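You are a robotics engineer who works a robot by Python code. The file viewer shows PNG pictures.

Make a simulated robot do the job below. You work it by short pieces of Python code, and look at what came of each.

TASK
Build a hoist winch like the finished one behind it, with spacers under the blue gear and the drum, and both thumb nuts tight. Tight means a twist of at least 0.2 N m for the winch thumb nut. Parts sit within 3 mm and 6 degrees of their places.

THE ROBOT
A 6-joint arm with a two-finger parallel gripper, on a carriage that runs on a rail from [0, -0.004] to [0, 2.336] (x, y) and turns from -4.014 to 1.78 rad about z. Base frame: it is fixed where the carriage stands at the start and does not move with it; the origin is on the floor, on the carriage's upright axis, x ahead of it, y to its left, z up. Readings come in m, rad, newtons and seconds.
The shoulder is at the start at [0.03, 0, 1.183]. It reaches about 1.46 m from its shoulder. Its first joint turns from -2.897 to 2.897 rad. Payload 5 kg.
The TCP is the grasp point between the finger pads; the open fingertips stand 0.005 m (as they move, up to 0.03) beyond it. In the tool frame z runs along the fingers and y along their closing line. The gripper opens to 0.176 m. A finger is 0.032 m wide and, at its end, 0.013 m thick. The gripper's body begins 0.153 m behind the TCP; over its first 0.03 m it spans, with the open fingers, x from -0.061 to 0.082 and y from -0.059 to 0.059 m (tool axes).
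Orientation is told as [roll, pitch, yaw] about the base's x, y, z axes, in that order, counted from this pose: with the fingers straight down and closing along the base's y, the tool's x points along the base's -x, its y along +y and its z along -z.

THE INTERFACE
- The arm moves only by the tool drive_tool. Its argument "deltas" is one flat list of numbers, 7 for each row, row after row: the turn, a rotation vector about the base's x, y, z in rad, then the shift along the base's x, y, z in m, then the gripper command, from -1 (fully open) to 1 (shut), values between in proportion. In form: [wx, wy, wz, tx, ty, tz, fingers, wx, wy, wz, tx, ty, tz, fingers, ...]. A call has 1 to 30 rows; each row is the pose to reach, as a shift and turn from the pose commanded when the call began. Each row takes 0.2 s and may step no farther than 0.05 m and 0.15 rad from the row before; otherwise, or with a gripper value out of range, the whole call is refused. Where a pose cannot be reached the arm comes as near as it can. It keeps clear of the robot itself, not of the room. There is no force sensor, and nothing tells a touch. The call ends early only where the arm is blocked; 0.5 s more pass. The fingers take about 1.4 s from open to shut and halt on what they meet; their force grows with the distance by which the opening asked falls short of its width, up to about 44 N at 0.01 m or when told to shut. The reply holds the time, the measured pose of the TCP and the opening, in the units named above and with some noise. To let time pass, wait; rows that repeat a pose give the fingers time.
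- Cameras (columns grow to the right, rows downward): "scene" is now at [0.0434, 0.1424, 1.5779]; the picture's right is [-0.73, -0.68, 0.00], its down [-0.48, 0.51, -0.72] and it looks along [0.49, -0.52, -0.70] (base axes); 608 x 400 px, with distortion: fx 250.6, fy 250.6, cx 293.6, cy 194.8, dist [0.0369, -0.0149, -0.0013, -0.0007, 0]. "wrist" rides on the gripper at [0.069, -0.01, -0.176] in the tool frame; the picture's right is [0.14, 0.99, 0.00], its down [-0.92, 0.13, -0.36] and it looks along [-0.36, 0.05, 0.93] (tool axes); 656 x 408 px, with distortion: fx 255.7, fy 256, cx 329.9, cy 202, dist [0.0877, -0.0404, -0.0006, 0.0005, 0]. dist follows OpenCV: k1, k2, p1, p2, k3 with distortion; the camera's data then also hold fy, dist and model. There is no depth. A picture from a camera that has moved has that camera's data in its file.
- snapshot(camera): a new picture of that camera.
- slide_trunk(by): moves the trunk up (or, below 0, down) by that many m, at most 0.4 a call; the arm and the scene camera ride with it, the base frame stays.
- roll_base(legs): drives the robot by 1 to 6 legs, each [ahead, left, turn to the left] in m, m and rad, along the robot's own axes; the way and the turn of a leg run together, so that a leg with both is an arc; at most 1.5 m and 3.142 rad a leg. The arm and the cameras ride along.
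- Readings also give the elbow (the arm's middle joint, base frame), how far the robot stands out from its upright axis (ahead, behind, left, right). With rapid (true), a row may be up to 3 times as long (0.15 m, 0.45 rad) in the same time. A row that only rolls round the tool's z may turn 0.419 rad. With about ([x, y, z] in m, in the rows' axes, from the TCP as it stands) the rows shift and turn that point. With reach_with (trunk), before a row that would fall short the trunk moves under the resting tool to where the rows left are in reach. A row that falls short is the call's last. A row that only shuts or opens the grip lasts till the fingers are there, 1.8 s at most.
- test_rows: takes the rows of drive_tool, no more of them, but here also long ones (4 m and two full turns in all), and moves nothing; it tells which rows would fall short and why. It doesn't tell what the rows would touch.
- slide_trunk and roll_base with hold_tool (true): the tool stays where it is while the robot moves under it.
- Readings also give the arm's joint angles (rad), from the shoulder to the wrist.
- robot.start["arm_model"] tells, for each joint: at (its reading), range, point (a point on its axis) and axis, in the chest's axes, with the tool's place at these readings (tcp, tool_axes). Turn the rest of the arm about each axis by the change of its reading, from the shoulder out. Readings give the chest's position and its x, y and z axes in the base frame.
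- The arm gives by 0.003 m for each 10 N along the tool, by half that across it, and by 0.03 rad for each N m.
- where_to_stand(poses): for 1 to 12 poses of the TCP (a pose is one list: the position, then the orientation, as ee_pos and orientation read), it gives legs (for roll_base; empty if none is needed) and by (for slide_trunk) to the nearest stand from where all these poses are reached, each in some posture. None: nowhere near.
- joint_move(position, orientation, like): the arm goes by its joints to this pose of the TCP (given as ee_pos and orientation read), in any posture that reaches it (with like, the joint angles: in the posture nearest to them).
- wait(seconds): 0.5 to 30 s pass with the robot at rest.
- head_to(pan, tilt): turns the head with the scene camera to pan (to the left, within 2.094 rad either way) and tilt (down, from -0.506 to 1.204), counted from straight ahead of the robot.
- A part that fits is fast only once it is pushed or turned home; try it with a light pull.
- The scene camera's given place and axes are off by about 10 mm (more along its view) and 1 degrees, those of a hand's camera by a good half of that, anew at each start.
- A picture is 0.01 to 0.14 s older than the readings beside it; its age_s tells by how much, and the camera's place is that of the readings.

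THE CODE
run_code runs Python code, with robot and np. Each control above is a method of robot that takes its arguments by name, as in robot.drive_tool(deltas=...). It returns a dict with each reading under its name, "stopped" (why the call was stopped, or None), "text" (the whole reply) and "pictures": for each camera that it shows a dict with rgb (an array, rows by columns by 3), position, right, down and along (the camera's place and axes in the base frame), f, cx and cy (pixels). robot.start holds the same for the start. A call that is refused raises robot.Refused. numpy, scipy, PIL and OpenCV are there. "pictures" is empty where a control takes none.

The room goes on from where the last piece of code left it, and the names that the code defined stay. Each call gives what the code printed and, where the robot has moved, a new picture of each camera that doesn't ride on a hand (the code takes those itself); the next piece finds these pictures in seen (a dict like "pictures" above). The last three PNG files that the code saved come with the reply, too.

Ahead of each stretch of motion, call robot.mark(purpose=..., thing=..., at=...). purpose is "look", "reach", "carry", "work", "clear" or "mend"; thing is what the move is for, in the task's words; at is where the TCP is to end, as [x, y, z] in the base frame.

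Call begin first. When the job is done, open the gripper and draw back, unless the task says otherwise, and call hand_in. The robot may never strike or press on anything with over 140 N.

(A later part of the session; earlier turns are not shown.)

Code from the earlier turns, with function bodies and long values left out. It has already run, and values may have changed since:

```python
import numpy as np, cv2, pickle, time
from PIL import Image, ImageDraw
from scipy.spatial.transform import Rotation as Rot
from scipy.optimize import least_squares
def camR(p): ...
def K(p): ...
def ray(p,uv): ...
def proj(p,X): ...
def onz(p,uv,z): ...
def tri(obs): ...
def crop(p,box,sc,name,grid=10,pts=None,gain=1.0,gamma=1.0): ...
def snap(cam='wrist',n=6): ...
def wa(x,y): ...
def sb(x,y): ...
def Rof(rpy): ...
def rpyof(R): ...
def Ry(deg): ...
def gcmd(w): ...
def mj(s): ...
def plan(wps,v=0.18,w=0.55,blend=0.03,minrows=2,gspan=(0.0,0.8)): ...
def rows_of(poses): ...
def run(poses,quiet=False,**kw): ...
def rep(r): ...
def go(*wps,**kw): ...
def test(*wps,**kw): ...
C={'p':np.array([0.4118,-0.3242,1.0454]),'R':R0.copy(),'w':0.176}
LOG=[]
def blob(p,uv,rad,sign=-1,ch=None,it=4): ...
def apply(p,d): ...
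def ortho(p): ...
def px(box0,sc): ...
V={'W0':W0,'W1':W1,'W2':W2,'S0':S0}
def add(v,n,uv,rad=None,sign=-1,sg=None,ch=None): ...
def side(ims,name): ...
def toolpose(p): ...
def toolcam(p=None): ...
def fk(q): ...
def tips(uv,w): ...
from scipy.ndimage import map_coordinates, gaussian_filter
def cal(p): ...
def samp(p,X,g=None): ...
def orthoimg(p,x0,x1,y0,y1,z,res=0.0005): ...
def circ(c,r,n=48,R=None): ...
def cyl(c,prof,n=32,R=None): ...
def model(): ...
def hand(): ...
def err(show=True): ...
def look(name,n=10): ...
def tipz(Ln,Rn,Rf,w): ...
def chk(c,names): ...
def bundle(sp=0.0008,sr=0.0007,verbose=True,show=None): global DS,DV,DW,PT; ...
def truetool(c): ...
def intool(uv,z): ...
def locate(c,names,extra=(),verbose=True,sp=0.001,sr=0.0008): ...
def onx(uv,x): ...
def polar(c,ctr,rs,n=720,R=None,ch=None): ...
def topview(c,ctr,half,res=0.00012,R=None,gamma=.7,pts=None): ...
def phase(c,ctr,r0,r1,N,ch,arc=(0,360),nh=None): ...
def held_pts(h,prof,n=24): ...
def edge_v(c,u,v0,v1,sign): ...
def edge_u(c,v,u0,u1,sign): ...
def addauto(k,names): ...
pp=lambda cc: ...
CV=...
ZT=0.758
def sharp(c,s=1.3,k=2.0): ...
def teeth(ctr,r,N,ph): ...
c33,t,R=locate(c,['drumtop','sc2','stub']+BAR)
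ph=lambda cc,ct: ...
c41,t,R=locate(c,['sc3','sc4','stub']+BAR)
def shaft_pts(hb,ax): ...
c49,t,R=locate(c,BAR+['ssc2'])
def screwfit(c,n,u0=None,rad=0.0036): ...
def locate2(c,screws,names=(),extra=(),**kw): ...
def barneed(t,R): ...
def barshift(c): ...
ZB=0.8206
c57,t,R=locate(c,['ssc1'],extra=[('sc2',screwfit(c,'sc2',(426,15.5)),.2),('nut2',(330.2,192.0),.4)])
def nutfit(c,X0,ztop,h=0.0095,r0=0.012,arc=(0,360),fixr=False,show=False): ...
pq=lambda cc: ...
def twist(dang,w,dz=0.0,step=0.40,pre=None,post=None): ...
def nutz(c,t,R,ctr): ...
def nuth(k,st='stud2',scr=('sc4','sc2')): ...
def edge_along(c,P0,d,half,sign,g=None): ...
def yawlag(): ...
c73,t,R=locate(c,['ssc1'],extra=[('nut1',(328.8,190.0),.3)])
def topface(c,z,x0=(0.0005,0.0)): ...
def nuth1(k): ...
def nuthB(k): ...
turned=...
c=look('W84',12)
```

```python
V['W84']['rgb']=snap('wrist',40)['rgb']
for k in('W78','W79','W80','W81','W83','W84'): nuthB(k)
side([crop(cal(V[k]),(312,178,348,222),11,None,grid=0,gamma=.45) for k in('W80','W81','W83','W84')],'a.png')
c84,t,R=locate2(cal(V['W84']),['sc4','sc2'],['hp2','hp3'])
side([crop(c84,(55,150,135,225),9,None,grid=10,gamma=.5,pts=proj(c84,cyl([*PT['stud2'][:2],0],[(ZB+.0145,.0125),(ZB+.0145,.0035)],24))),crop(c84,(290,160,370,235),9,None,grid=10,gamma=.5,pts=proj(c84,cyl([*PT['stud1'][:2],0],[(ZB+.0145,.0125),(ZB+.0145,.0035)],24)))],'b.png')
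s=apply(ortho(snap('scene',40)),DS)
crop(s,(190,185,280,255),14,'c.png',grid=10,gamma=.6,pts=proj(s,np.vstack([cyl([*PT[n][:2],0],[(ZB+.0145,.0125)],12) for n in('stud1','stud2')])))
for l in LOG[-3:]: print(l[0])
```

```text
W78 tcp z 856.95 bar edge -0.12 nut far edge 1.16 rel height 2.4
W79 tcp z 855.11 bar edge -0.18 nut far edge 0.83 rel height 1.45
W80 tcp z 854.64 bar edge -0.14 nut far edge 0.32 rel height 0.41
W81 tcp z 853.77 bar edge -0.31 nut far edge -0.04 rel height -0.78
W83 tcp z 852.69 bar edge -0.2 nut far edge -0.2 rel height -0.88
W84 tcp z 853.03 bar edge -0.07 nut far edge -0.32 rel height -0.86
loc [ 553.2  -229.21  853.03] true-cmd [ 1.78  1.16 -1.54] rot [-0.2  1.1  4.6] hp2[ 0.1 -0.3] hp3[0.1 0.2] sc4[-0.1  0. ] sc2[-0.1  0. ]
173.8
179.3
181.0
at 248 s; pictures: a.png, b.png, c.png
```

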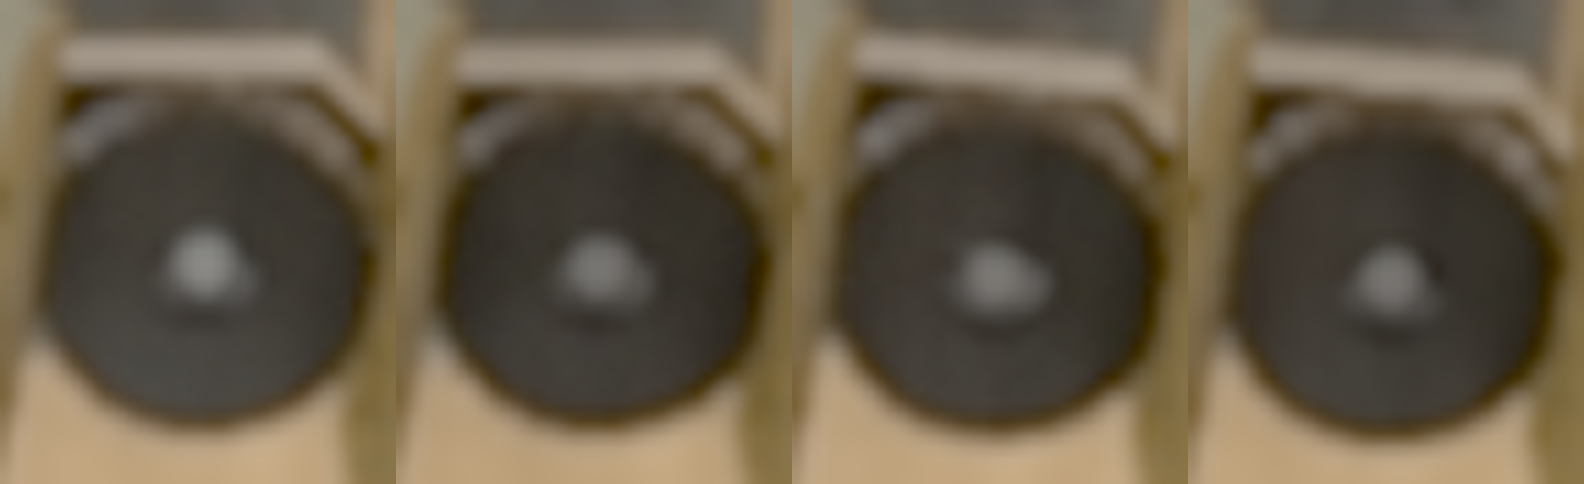

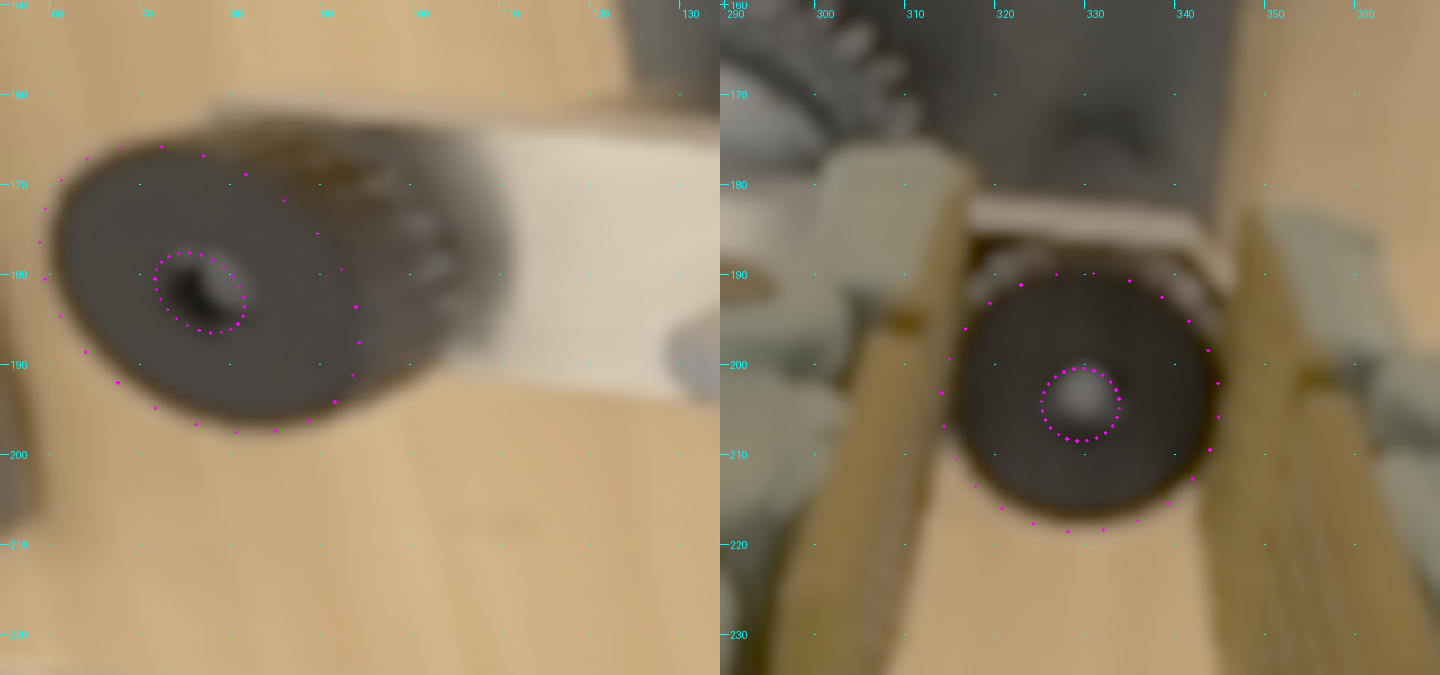

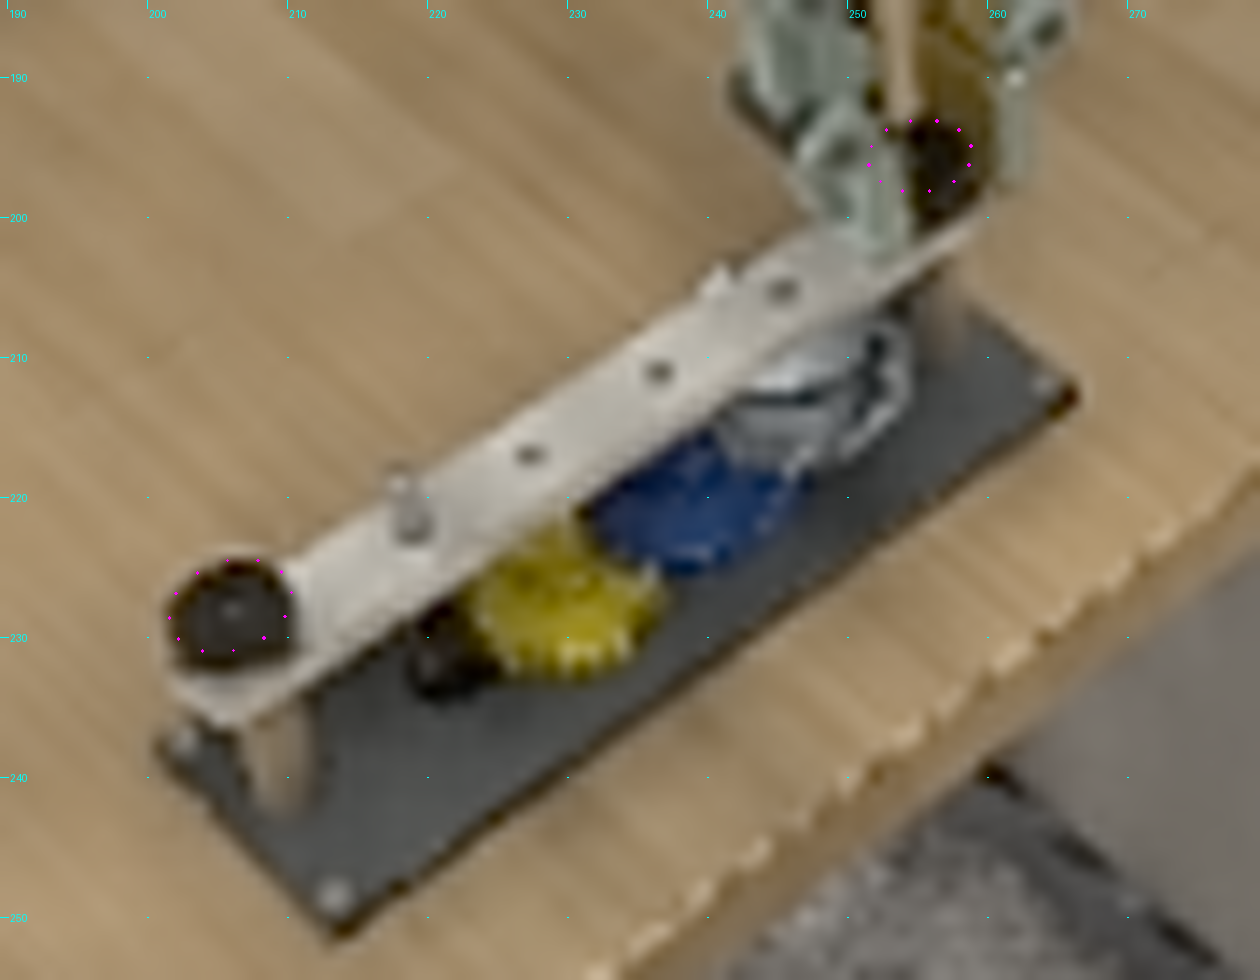

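```python
def tipgap(k):
    cc=toolcam(V[k]);g=cc['rgb'].mean(2);b=blob(cc,(330,201.5),4.0,1)
    s=np.arange(212,221,.05);v=np.mean([map_coordinates(g,[s,0*s+u],order=3) for u in np.arange(b[0]-3.5,b[0]+.6,1)],0);w=np.gradient(v).clip(0)**4
    return round((w*s).sum()/w.sum()-b[1],2)
print([(k,tipgap(k)) for k in('W62','W63','W64','W65','W66','W67','W68','W69','W70','W71','W72')])
print([(k,tipgap(k)) for k in('W78','W79','W80','W81','W82','W83','W84')])
def strip(k,zt):
    cc=toolcam(V[k]);b=blob(cc,(330,201.5),4.0,1);x=intool((b[0],b[1]+1.2),zt)
    a=np.radians(np.arange(-75,75,.2));rows=[]
    for dz in np.arange(-0.002,0.014,0.0002):
        X=x+np.c_[.0125*np.cos(a),.0125*np.sin(a),0*a+dz];uv=proj(cc,X)
        rows.append(map_coordinates(cc['rgb'].mean(2),[uv[:,1],uv[:,0]],order=3))
    return np.array(rows)
S=[strip(k,.0185) for k in('W69','W70','W71','W72','W80','W81','W82','W83','W84')]
im=np.vstack([np.vstack([np.clip(128+ (s-gaussian_filter(s,(0,35)))*14,0,255),np.zeros((6,s.shape[1]))]) for s in S])
Image.fromarray(im.astype(np.uint8)).resize((1125,int(im.shape[0]*1.3))).save('a.png')
# the first nut seen from the side, for the count of the knurl
a=np.radians(np.arange(200,340,.2));S2n=PT['stud2']
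rows=[samp(c84,np.c_[S2n[0]+.0127*np.cos(a),S2n[1]+.0127*np.sin(a),0*a+z]) for z in np.arange(.835,.821,-.0001)]
s=np.array(rows);Image.fromarray(np.clip(128+(s-gaussian_filter(s,(0,35)))*14,0,255).astype(np.uint8)).save('b.png')
```

```text
[('W62', np.float64(16.36)), ('W63', np.float64(15.99)), ('W64', np.float64(14.94)), ('W65', np.float64(15.75)), ('W66', np.float64(15.99)), ('W67', np.float64(15.57)), ('W68', np.float64(15.7)), ('W69', np.float64(15.13)), ('W70', np.float64(15.2)), ('W71', np.float64(14.73)), ('W72', np.float64(14.91))]
[('W78', np.float64(15.85)), ('W79', np.float64(15.78)), ('W80', np.float64(15.49)), ('W81', np.float64(15.03)), ('W82', np.float64(14.88)), ('W83', np.float64(14.64)), ('W84', np.float64(14.93))]
at 248 s; pictures: a.png, b.png
```

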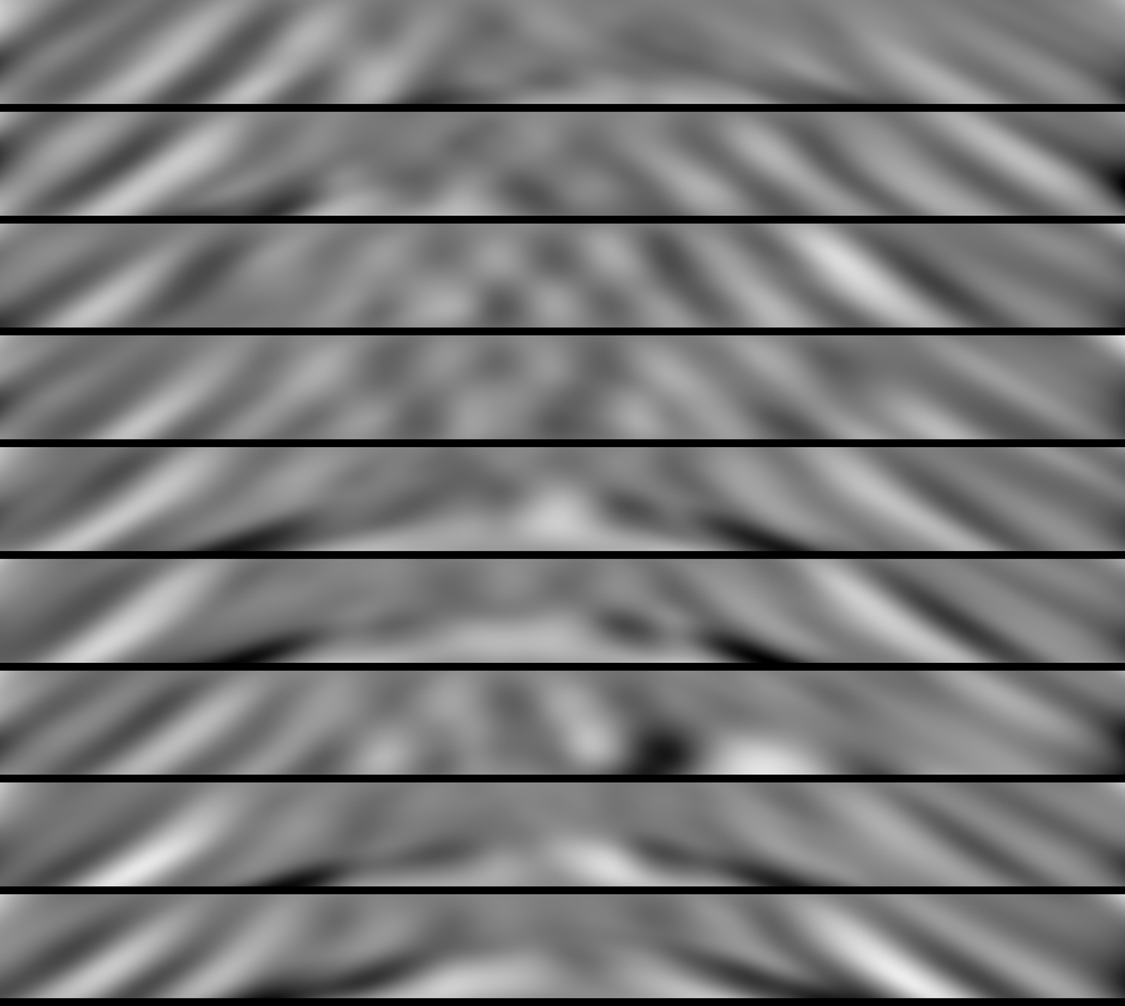

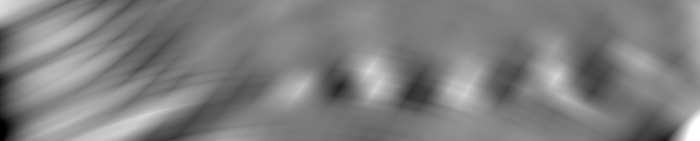

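```python
look('W84b',60)
r=twist(-0.125,0.0175,step=0.15)
yawlag()
c=look('W85',60);yawlag()
side([crop(cal(V[k]),(310,176,350,222),18,None,grid=0,gamma=.45) for k in('W84b','W85')],'a.png')
S=[strip(k,.0185) for k in('W84b','W85')]
im=np.vstack([np.vstack([np.clip(128+ (s-gaussian_filter(s,(0,35)))*14,0,255),np.zeros((6,s.shape[1]))]) for s in S])
Image.fromarray(im.astype(np.uint8)).resize((1500,int(im.shape[0]*3))).save('b.png')
```

```text
t 248.6 pos [0.5527, -0.2295, 0.8537] ori [0.004, 0.002, 2.977] w 0.0262 err mm [ 1.3  0.9 -0.9] mrad [-4.3 -1.3  7.9] q [0.414, 0.478, 0.0, 2.25, -0.005, 0.41, 2.897] chest [-0.0001, -0.0002, 1.0431]
  yaw lag mrad cam/ee/joints 7.2 7.9 7.8
  yaw lag mrad cam/ee/joints 7.2 7.9 7.8
at 249 s; pictures: scene, a.png, b.png
```

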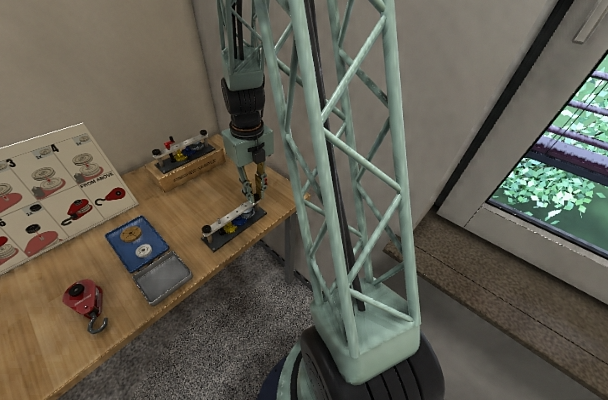

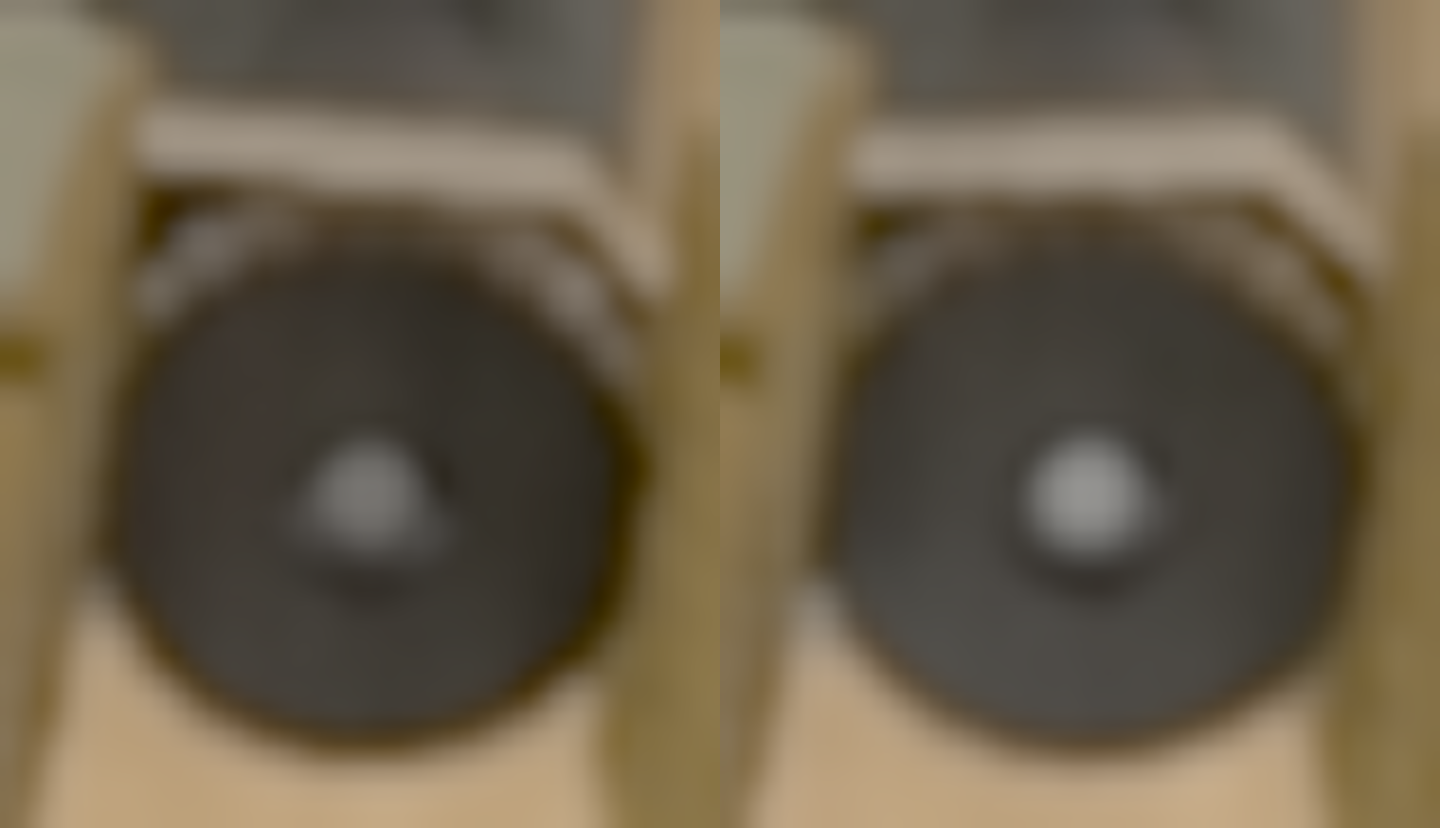

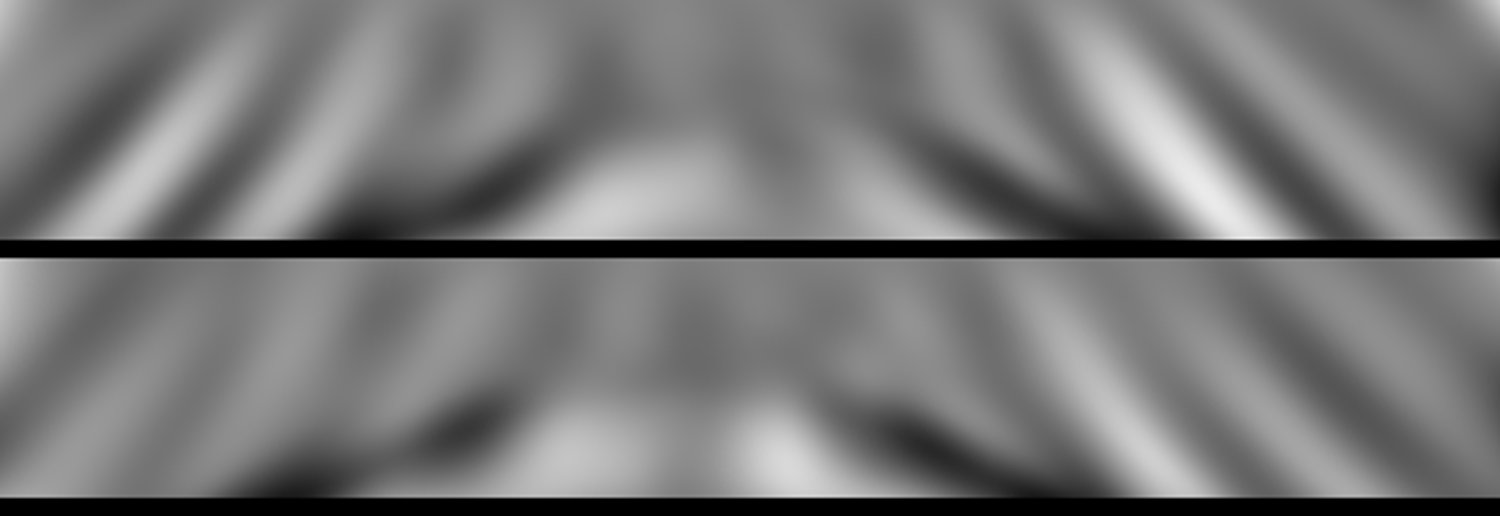

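```python
print([l for l in r['text'].split('\n') if 'allow' in l])
r=twist(-0.08,0.0,pre=0.0,step=0.15)
yawlag()
c=look('W86',60)
S=[strip(k,.0185) for k in('W85','W86')]
im=np.vstack([np.vstack([np.clip(128+ (s-gaussian_filter(s,(0,35)))*14,0,255),np.zeros((6,s.shape[1]))]) for s in S])
Image.fromarray(im.astype(np.uint8)).resize((1500,int(im.shape[0]*3))).save('b.png')
```

```text
["joints allow a turn about the tool's z of: [0.0, -5.934]"]
t 249.6 pos [0.5526, -0.2296, 0.8537] ori [0.003, 0.003, 2.907] w 0.0262 err mm [ 1.2  0.8 -0.9] mrad [-3.6 -2.2 17.9] q [0.414, 0.478, 0.0, 2.25, -0.005, 0.41, 2.969] chest [-0.0, -0.0001, 1.0431]
  yaw lag mrad cam/ee/joints 16.2 17.9 15.8
at 250 s; pictures: scene, b.png
```

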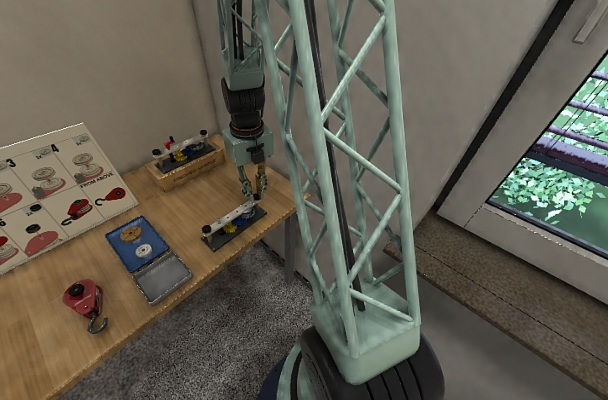

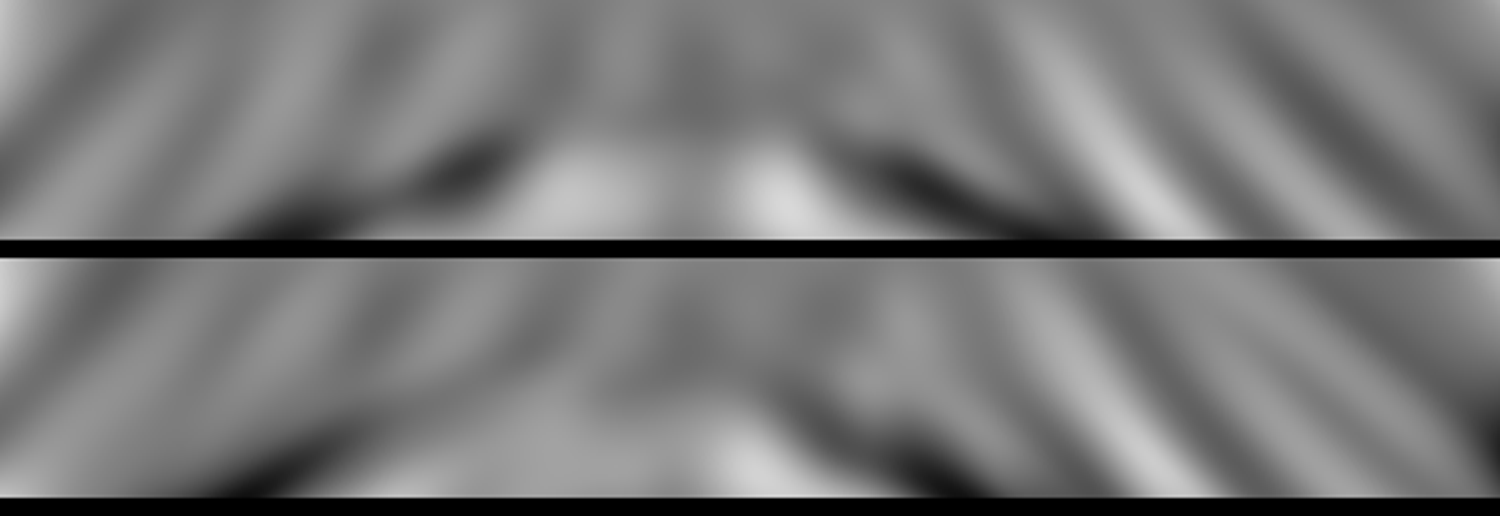

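```python
robot.mark(purpose='clear',thing='second thumb nut',at=[0.551,-0.23,0.89])
r=run([(C['p'].copy(),C['R'],0.036)])
yawlag()
c=look('W87',16);c87,t,R=locate2(c,['sc4','sc2'],['hp2','hp3'])
c78=locate2(cal(V['W78']),['sc4','sc2'],['hp2','hp3'],verbose=False)[0]
ctr=np.array([0.655,-0.342,ZT+.007])
VW={'W57':c57,'W17':CV['W17'],'W24':CV['W24'],'W87':c87,'W73':c73,'W33':c33}
side([topview(v,ctr,.032,res=.000125,gamma=.8) for v in list(VW.values())[:3]],'a.png')
side([topview(v,ctr,.032,res=.000125,gamma=.8) for v in list(VW.values())[3:]],'b.png')
```

```text
t 251.1 pos [0.5512, -0.2306, 0.8538] ori [0.0, 0.001, 2.891] w 0.0362 err mm [-0.2 -0.2 -0.8] mrad [-0.2 -1.   1.9] q [0.415, 0.476, 0.0, 2.251, -0.005, 0.41, 2.981] chest [-0.0003, -0.0001, 1.0431]
  yaw lag mrad cam/ee/joints 1.5 1.9 2.8
loc [ 551.14 -229.42  853.48] true-cmd [-0.29  0.96 -1.09] rot [-2.3 -3.1  1.7] hp2[ 0.  -0.3] hp3[0.2 0.2] sc4[-0.3  0. ] sc2[-0.1  0. ]
at 251 s; pictures: scene, a.png, b.png
```

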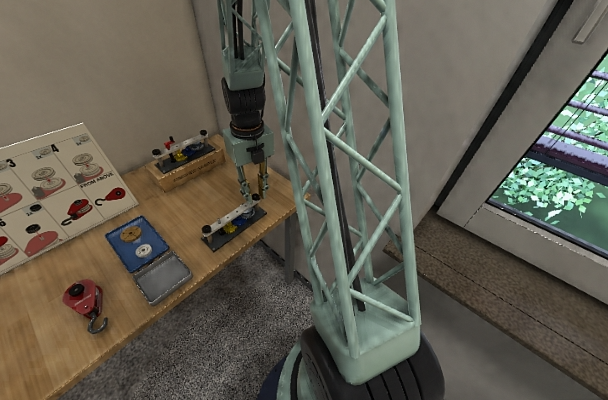

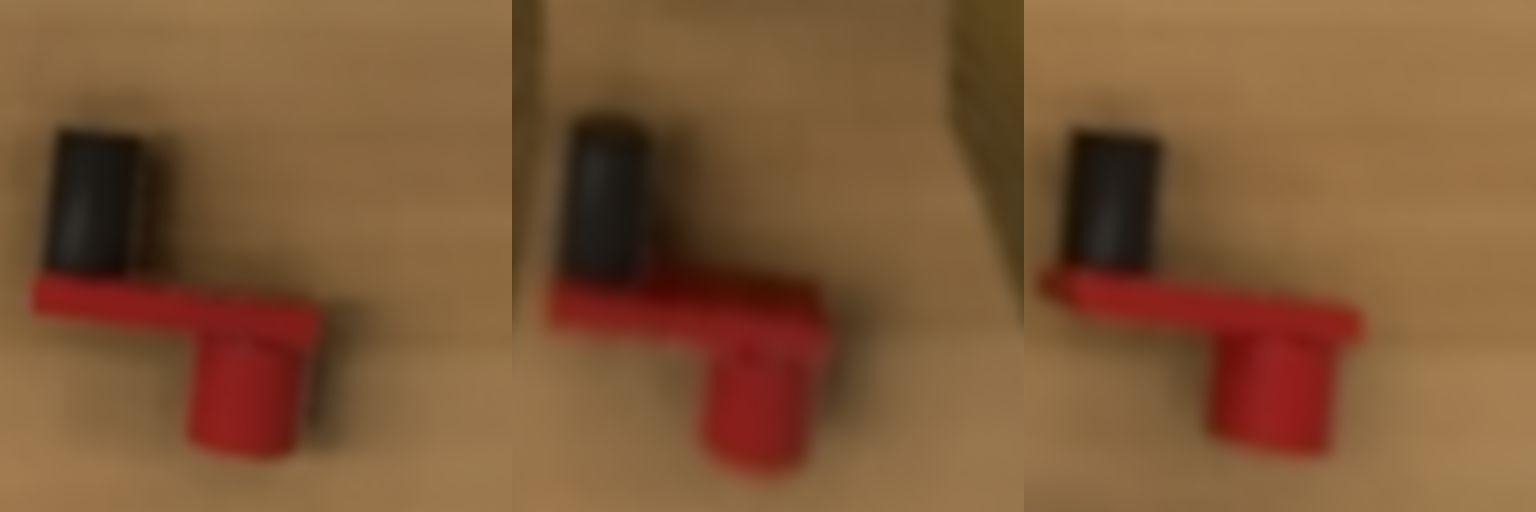

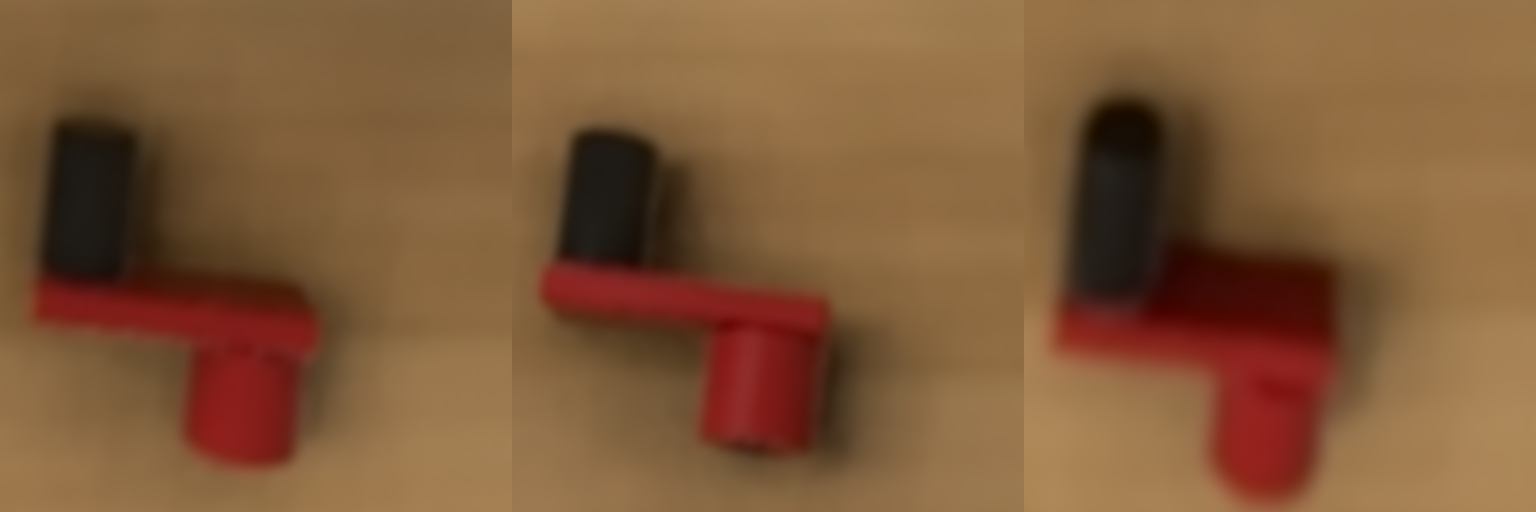

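```python
def crank_parts(P):
    rh,Lh,tp,a,b,wp,e,rk,Lk=P
    hub=cyl([0,0,0],[(0,rh),(Lh,rh)],40);box=np.array([[x,y,z] for x in(-a,b) for y in(-wp,wp) for z in(Lh,Lh+tp)]);hd=cyl([e,0,0],[(Lh+tp,rk),(Lh+tp+Lk,rk)],40)
    return [hub,box,hd]
def hulls(c,P,T):
    t_,R_=T;out=[]
    for X in crank_parts(P):
        uv=proj(c,X@R_.T+t_);idx=cv2.convexHull(uv.astype(np.float32),returnPoints=False).ravel();out.append(uv[idx])
    return out
def sdist(H,Q):
    A=H;B=np.roll(H,-1,0);d=B-A;L=np.maximum((d**2).sum(1),1e-12);s=np.clip(((Q[:,None]-A)*d).sum(2)/L,0,1)
    D=np.linalg.norm(Q[:,None]-(A+s[...,None]*d),axis=2).min(1)
    cr=d[:,0]*(Q[:,None,1]-A[:,1])-d[:,1]*(Q[:,None,0]-A[:,0]);ins=(cr>=-1e-9).all(1)|(cr<=1e-9).all(1)
    return np.where(ins,-D,D)
def outline(c,P,T,step=1.0):
    Hs=hulls(c,P,T);pts=[];nr=[];ids=[]
    for i,H in enumerate(Hs):
        Hc=np.vstack([H,H[:1]]);s=np.r_[0,np.cumsum(np.linalg.norm(np.diff(Hc,axis=0),axis=1))];q=np.arange(0,s[-1],step)
        f=lambda q:np.c_[np.interp(q%s[-1],s,Hc[:,0]),np.interp(q%s[-1],s,Hc[:,1])]
        Q=f(q);t1=f(q+1.0)-Q;t0=Q-f(q-1.0);tg=t1+t0;tg/=np.linalg.norm(tg,axis=1,keepdims=True);n=np.c_[tg[:,1],-tg[:,0]];n*=np.sign(((Q-H.mean(0))*n).sum(1))[:,None]
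        ok=(t1*t0).sum(1)/np.linalg.norm(t1,axis=1)/np.linalg.norm(t0,axis=1)>0.85
        for j,H2 in enumerate(Hs):
            if j!=i: ok&=sdist(H2,Q)>1.2
        pts.append(Q[ok]);nr.append(n[ok]);ids.append(np.full(ok.sum(),i))
    return np.vstack(pts),np.vstack(nr),np.concatenate(ids)
def find_edges(c,P,T,half=2.5,mask=None,ch=(0,1,0)):
    Q,n,ids=outline(c,P,T);g=c['rgb']@np.array(ch,float);s=np.arange(-half,half+.01,.1)
    U=Q[:,None]+s[None,:,None]*n[:,None];v=map_coordinates(g,[U[...,1],U[...,0]],order=3,mode='nearest');d=np.gradient(v,axis=1)*10
    w=d.clip(0)**4;o=(w*s).sum(1)/np.maximum(w.sum(1),1e-9);ok=(d.max(1)>8)&(Q[:,1]>3)&(Q[:,1]<404)&(Q[:,0]<652)
    if mask is not None: ok&=mask(Q,ids)
    return (Q+o[:,None]*n)[ok],ids[ok]
def fit_crank(views,P,T,fitP=True,its=4,prior=None,shift=0.4,mask=None,ch=(0,1,0)):
    P=np.array(P,float);off=np.zeros((len(views),2))
    for it in range(its):
        E=[find_edges(c,P,T,half=3.0 if it<2 else 1.6,mask=mask,ch=ch) for c in views]
        def un(x): return (P+x[6:15] if fitP else P),(T[0]+x[:3],Rot.from_rotvec(x[3:6]*50).as_matrix()@T[1])
        def res(x):
            P2,T2=un(x);out=[];o=x[15:].reshape(-1,2)*1e3
            for c,(Q,ids),oo in zip(views,E,o):
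                Hs=hulls(c,P2,T2)
                for i in range(3):
                    if (ids==i).any(): out.append(sdist(Hs[i],Q[ids==i]+oo))
            out+=[o.ravel()/shift*1.0,x[6:15]*30]
            if prior: out.append(prior(P2,T2))
            return np.concatenate(out)
        s=least_squares(res,np.zeros(15+2*len(views)),loss='soft_l1',f_scale=.3,x_scale=1e-3,diff_step=None);P,T=un(s.x)
    print('rms',np.abs(s.fun).mean().round(3),'P',(P*1e3).round(2),'t',(T[0]*1e3).round(2),'x',T[1][:,0].round(3),'z',T[1][:,2].round(3))
    return P,T
P0=[.007,.015,.005,.0085,.027,.0085,.0205,.005,.018]
az=np.radians(-6.5);zc=np.array([-np.sin(az),np.cos(az),0]);xc=np.array([-np.cos(az),-np.sin(az),0])
T0=(np.array([0.6535,-0.3665,ZT+.008]),np.c_[xc,np.cross(zc,xc),zc])
VWs=[c57,CV['W17'],CV['W24'],c87,c73,c33,c49,c78]
PK,TK=fit_crank(VWs,P0,T0,its=5)
def showfit(c,P,T,sc=7,gamma=.7):
    Q=outline(c,P,T,1.5)[0];m=Q.mean(0).astype(int);x0=int(np.clip(m[0]-34,0,656-68));y0=int(np.clip(m[1]-34,0,408-68))
    return crop(c,(x0,y0,x0+68,y0+68),sc,None,grid=0,gamma=gamma,pts=Q)
side([showfit(v,PK,TK,6) for v in VWs[:4]],'a.png');side([showfit(v,PK,TK,6) for v in VWs[4:]],'b.png')
print('lowest points',[round((X@TK[1].T+TK[0])[:,2].min()*1e3,1) for X in crank_parts(PK)])
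```

```text
rms 0.13 P [ 6.82 14.23  4.05  7.09 27.35  6.52 21.95  5.33 17.99] t [ 652.87 -365.27  765.78] x [-0.994  0.112 -0.001] z [ 0.112  0.992 -0.062]
lowest points [np.float64(758.1), np.float64(758.1), np.float64(758.2)]
at 251 s; pictures: a.png, b.png
```

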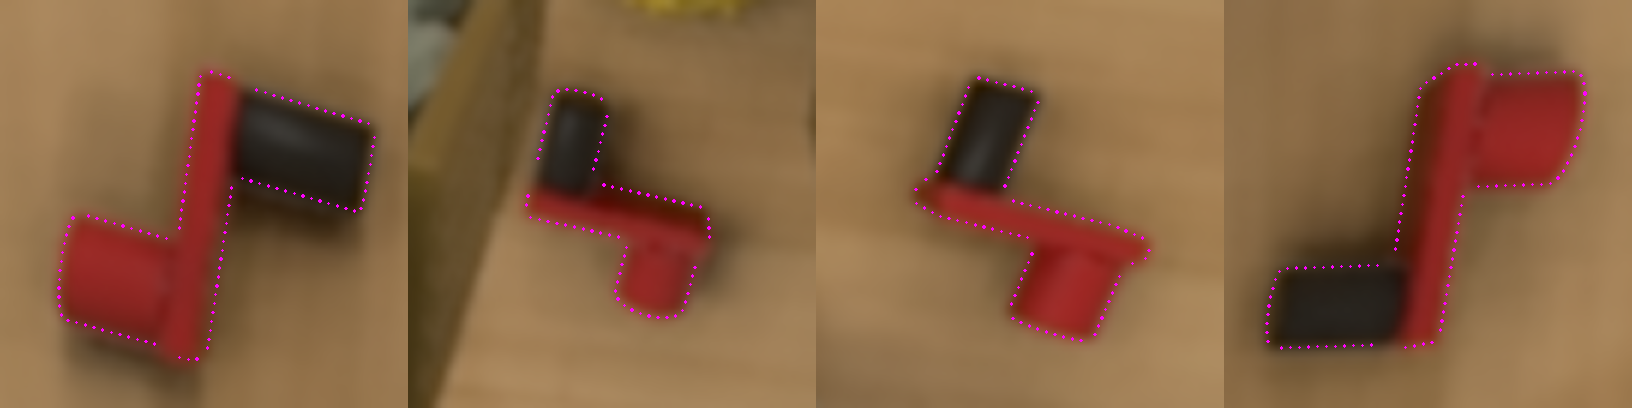

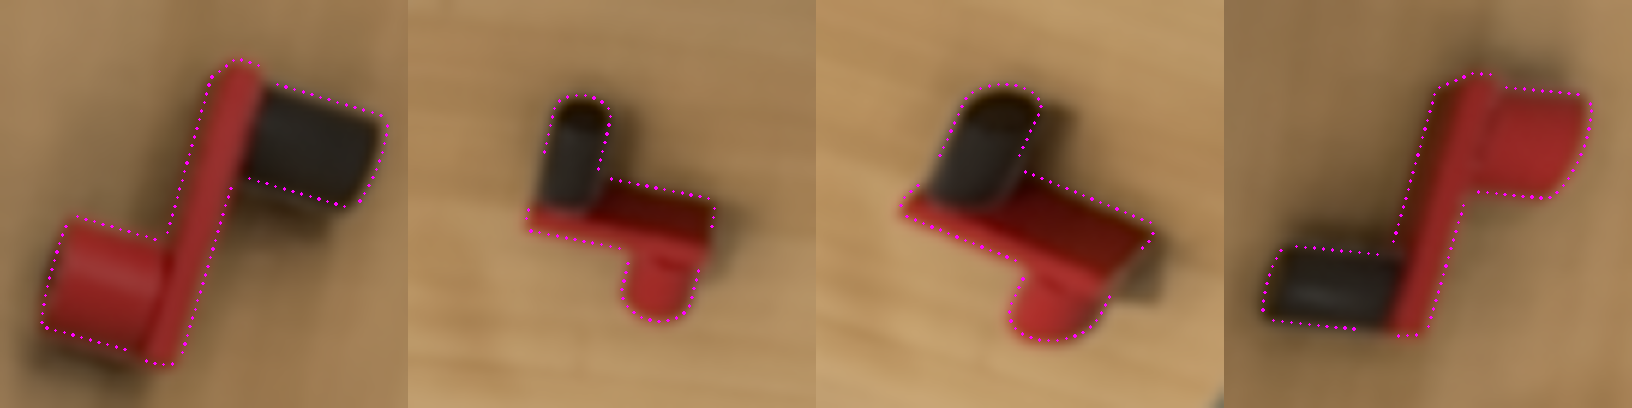

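```python
xs_=np.array([0,-1.,0]);zs_=np.array([0,0,1.]);RT=np.c_[xs_,np.cross(zs_,xs_),zs_]
Ts0=(np.array([0.9166,-0.131,0.8916+0.008]),RT)
def pri(P2,T2): return np.r_[T2[1][:2,2]/0.005]
_,TS=fit_crank([CV['W1'],c49,c41],PK,Ts0,fitP=False,its=6,prior=pri,shift=0.6)
side([showfit(v,PK,TS,7) for v in (CV['W1'],c49,c41)],'a.png')
hole=tri([(CV['W1'],(388.5,364.2)),(c49,(567.5,361.5)),(c41,(636.5,287))]);print('sample bar hole',hole)
be=np.radians(38)
Rct=np.c_[[0,-np.cos(be),np.sin(be)],[-1,0,0],[0,-np.sin(be),-np.cos(be)]];print(np.linalg.det(Rct))
Vc=np.array([(PK[4]-PK[3])/2,-0.0047,0.0160]);tcp_c=Vc-0.016*Rct[:,0]-0.030*Rct[:,2]
Rpick=TK[1]@Rct;ppick=TK[0]+TK[1]@tcp_c;print('pick',ppick,rpyof(Rpick),'vertex z',(TK[0]+TK[1]@Vc)[2])
Rplace=RT@Rct;pplace=PT['tip']+[0,0,0.003]+RT@tcp_c;print('place',pplace,rpyof(Rplace))
p0=C['p'].copy();pre=ppick-0.045*Rpick[:,2]+[0,0,0.008]
Rmid=Rot.from_rotvec([np.radians(-12),0,0]).as_matrix()@Ry(-140)
W_=[([p0[0],p0[1],0.885],C['R'],0.036,0.1),([0.61,-0.255,0.895],Rmid,0.045),(pre+[0,0,0.02],Rpick,0.05),(pre,Rpick,0.05,0.06)]
print(test(*W_,w=0.6))
print(test(*W_,(ppick,Rpick,0.05),(ppick+[0,0.02,0.08],Rpick,0.05),(pplace+[0.02,0,0.03],Rplace,0.05),(pplace,Rplace,0.05),w=0.6))
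print(robot.where_to_stand(poses=[list(ppick)+list(rpyof(Rpick)),list(pplace)+list(rpyof(Rplace))])['text'])
def ik(p,R,q0):
    ix=[0,1,3,4,5,6]
    def f(x):
        q=np.zeros(7);q[ix]=x;t,Rr=fk(q);return np.r_[t+C['r']['chest position']-p,0.3*Rot.from_matrix(Rr@R.T).as_rotvec()]
    s=least_squares(f,np.array(q0)[ix]);q=np.zeros(7);q[ix]=s.x;return q
q=C['r']['joint angles']
for i,(p_,R_,w_) in enumerate(plan(W_+[(ppick,Rpick,0.05),(ppick+[0,0.02,0.08],Rpick,0.05),(pplace+[0.02,0,0.03],Rplace,0.05),(pplace,Rplace,0.05)],w=0.6)):
    q=ik(p_,R_,q)
    if i%3==0: print(i,p_.round(3),q.round(2),'wrist',(p_-0.333*R_[:,2]).round(2),'cam',(p_+R_@[0.095,0,-0.175]).round(3))
```

```text
rms 0.228 P [ 6.82 14.23  4.05  7.09 27.35  6.52 21.95  5.33 17.99] t [ 914.42 -130.22  900.66] x [-0.009 -1.     0.   ] z [-0.  0.  1.]
sample bar hole (array([ 0.91640704, -0.13194706,  0.89318402]), [array([-0. , -0.1]), array([-0.1, -0.1]), array([0.3, 0.1])])
1.0
pick [ 0.64629526 -0.33295885  0.79024392] [ 0.00239845 -0.96957294 -1.68530325] vertex z 0.7600801036347178
place [ 0.57802339 -0.09134511  0.87408974] [0.         0.66322512 0.        ]
every row is in reach
would fall short: row 21, 22, 23 (row 21: joint 6 at its end (1 is at the shoulder); short by 0.015 m and 3.281 rad; another posture of the arm reaches the last pose; with reach_with the robot looks for a place from which the rows are in reach)
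legs: []
by: 0.0
0 [ 0.551 -0.23   0.859] [0.42 0.47 0.   2.24 0.   0.43 2.98] wrist [ 0.55 -0.23  1.19] cam [ 0.643 -0.254  1.034]
3 [ 0.56  -0.234  0.886] [ 0.4   0.44  0.    2.21 -0.07  0.5   2.92] wrist [ 0.56 -0.22  1.22] cam [ 0.657 -0.239  1.061]
6 [ 0.582 -0.243  0.89 ] [ 0.35  0.45  0.    2.17 -0.22  0.52  2.75] wrist [ 0.59 -0.21  1.22] cam [ 0.678 -0.202  1.059]
9 [ 0.603 -0.252  0.894] [ 0.32  0.46  0.    2.15 -0.37  0.51  2.56] wrist [ 0.61 -0.19  1.22] cam [ 0.684 -0.168  1.055]
12 [ 0.619 -0.264  0.883] [ 0.23  0.52  0.    2.11 -0.7   0.61  2.65] wrist [ 0.64 -0.14  1.19] cam [ 0.693 -0.135  1.015]
15 [ 0.633 -0.278  0.866] [ 0.13  0.62  0.    2.09 -1.    0.78  2.77] wrist [ 0.68 -0.08  1.13] cam [ 0.694 -0.109  0.952]
18 [ 0.646 -0.292  0.849] [ 0.05  0.74  0.    2.1  -1.25  0.96  2.83] wrist [ 0.68 -0.04  1.06] cam [ 0.68  -0.099  0.885]
21 [ 0.649 -0.306  0.814] [ 0.05  0.82  0.    2.1  -1.37  1.    2.89] wrist [ 0.68 -0.03  1.  ] cam [ 0.671 -0.11   0.835]
24 [ 0.646 -0.316  0.859] [ 0.07  0.75  0.    2.11 -1.34  1.01  2.81] wrist [ 0.68 -0.04  1.05] cam [ 0.669 -0.119  0.88 ]
27 [ 0.639 -0.281  0.875] [ 0.07  0.65  0.    2.14 -1.23  0.86  2.42] wrist [ 0.66 -0.04  1.11] cam [ 0.632 -0.09   0.933]
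30 [ 0.631 -0.245  0.881] [ 0.09  0.58  0.    2.13 -0.98  0.74  1.87] wrist [ 0.66 -0.06  1.16] cam [ 0.603 -0.075  0.981]
33 [ 0.624 -0.208  0.886] [ 0.12  0.55  0.    2.07 -0.64  0.75  1.26] wrist [ 0.68 -0.08  1.19] cam [ 0.587 -0.072  1.027]
36 [ 0.616 -0.172  0.892] [ 0.14  0.56  0.    1.99 -0.35  0.87  0.72] wrist [ 0.71 -0.1   1.2 ] cam [ 0.586 -0.078  1.064]
39 [ 0.608 -0.136  0.897] [ 0.14  0.61  0.    1.89 -0.18  1.06  0.32] wrist [ 0.75 -0.1   1.2 ] cam [ 0.599 -0.086  1.09 ]
42 [ 0.6   -0.1    0.903] [ 0.12  0.68  0.    1.8  -0.09  1.27 -0.  ] wrist [ 0.79 -0.1   1.17] cam [ 0.624 -0.091  1.1  ]
45 [ 0.578 -0.091  0.874] [ 0.12  0.72  0.    1.84 -0.08  1.25 -0.07] wrist [ 0.78 -0.09  1.14] cam [ 0.611 -0.091  1.07 ]
at 251 s; pictures: scene, a.png
```

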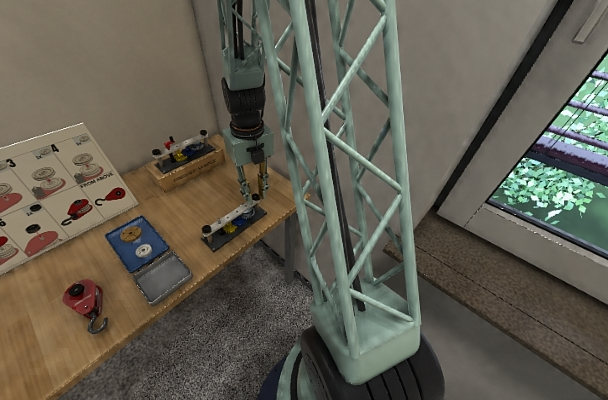

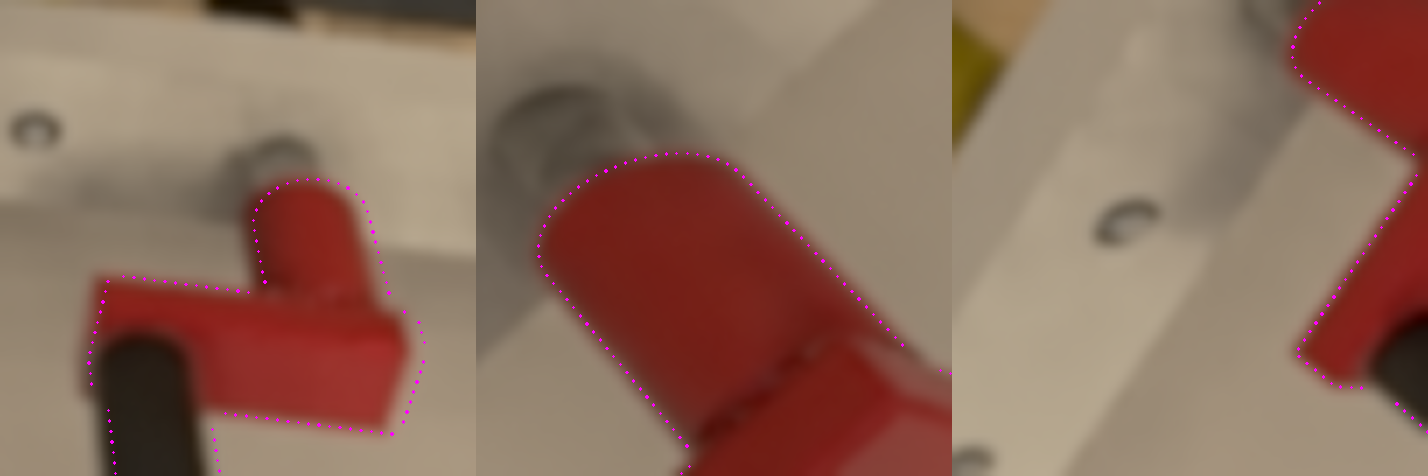

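```python
import inspect
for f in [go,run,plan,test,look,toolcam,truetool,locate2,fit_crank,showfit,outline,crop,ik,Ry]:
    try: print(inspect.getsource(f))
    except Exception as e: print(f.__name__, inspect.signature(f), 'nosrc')
print(C['p'],rpyof(C['R']),C['w'])
print(W_)
print(ppick,pre,pplace)
print(TK,RT,Rct,tcp_c)
print(C['r'].keys())
```

```text
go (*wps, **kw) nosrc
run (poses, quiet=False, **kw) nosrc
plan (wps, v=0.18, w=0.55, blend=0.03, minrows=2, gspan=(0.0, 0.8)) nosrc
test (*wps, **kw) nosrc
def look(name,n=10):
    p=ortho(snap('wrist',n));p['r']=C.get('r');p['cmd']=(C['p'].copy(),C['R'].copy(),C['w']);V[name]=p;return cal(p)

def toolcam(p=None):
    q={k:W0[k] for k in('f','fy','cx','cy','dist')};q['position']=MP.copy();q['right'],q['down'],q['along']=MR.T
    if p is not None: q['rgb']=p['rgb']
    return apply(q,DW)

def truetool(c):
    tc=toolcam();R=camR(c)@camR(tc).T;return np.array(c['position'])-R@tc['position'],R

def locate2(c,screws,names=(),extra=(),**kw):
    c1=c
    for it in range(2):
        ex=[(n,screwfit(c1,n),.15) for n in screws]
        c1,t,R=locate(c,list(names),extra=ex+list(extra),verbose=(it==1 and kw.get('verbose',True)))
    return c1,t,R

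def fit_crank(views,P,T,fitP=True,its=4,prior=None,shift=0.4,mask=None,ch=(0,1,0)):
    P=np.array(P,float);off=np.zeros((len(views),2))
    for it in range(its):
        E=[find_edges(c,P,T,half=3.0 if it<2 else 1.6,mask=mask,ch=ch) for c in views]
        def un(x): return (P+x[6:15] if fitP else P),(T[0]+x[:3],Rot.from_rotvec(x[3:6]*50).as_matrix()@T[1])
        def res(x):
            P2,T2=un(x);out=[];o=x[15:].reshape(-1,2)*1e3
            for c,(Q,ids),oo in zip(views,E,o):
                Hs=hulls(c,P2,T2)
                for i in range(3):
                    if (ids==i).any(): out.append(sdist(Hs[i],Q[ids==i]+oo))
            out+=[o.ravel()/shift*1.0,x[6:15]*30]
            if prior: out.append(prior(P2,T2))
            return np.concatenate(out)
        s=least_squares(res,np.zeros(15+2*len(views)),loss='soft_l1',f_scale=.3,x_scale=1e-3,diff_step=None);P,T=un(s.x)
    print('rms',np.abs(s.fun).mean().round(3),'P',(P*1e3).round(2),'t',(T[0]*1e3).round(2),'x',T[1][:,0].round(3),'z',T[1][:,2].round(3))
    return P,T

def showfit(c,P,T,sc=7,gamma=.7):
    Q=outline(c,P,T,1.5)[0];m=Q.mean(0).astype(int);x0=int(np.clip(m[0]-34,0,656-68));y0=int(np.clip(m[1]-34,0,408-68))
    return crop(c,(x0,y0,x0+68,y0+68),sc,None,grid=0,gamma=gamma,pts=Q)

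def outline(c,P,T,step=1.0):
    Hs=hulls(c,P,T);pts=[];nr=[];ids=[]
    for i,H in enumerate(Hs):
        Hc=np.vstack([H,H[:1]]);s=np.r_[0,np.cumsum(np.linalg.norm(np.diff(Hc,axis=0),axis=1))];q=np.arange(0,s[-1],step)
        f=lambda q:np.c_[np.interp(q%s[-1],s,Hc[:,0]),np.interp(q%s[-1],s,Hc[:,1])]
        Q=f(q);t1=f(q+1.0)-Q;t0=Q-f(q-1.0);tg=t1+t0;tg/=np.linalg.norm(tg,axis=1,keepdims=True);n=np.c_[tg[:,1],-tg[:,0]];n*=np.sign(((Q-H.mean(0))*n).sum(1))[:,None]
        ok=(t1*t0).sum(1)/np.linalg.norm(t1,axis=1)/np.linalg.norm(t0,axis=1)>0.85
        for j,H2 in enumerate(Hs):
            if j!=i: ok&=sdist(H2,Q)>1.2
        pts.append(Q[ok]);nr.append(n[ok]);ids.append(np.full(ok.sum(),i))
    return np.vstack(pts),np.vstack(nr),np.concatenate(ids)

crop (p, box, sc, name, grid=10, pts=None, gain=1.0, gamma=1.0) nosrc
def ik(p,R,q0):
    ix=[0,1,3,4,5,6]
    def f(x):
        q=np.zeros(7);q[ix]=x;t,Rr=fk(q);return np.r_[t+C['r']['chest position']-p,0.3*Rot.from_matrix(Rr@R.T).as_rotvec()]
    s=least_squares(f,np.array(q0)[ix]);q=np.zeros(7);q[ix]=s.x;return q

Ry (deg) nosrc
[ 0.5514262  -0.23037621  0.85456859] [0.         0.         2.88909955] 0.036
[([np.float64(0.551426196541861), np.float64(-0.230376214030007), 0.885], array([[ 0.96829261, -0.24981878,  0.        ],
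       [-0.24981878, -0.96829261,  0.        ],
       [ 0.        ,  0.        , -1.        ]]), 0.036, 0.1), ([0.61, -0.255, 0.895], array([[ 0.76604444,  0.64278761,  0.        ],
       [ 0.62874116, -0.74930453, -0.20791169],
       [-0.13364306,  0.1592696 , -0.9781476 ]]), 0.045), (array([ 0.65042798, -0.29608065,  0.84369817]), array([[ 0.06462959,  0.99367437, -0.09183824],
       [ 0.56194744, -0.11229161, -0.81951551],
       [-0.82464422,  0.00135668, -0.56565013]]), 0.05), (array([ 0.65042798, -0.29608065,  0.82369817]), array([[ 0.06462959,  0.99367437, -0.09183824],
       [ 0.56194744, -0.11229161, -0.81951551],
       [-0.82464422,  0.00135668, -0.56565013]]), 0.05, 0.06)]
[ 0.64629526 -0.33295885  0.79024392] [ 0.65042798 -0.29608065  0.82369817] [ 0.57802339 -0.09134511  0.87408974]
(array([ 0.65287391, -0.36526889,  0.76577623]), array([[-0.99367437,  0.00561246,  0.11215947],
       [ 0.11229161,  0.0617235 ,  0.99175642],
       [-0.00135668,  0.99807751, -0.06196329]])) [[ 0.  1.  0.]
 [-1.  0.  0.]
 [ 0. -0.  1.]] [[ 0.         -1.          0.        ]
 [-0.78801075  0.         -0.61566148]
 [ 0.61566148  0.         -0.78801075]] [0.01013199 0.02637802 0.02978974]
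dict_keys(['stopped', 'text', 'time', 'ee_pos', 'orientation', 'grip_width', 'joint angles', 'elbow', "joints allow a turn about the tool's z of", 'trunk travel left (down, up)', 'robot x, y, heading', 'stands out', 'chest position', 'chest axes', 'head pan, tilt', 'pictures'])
at 251 s; pictures: none, as the robot has not moved
```

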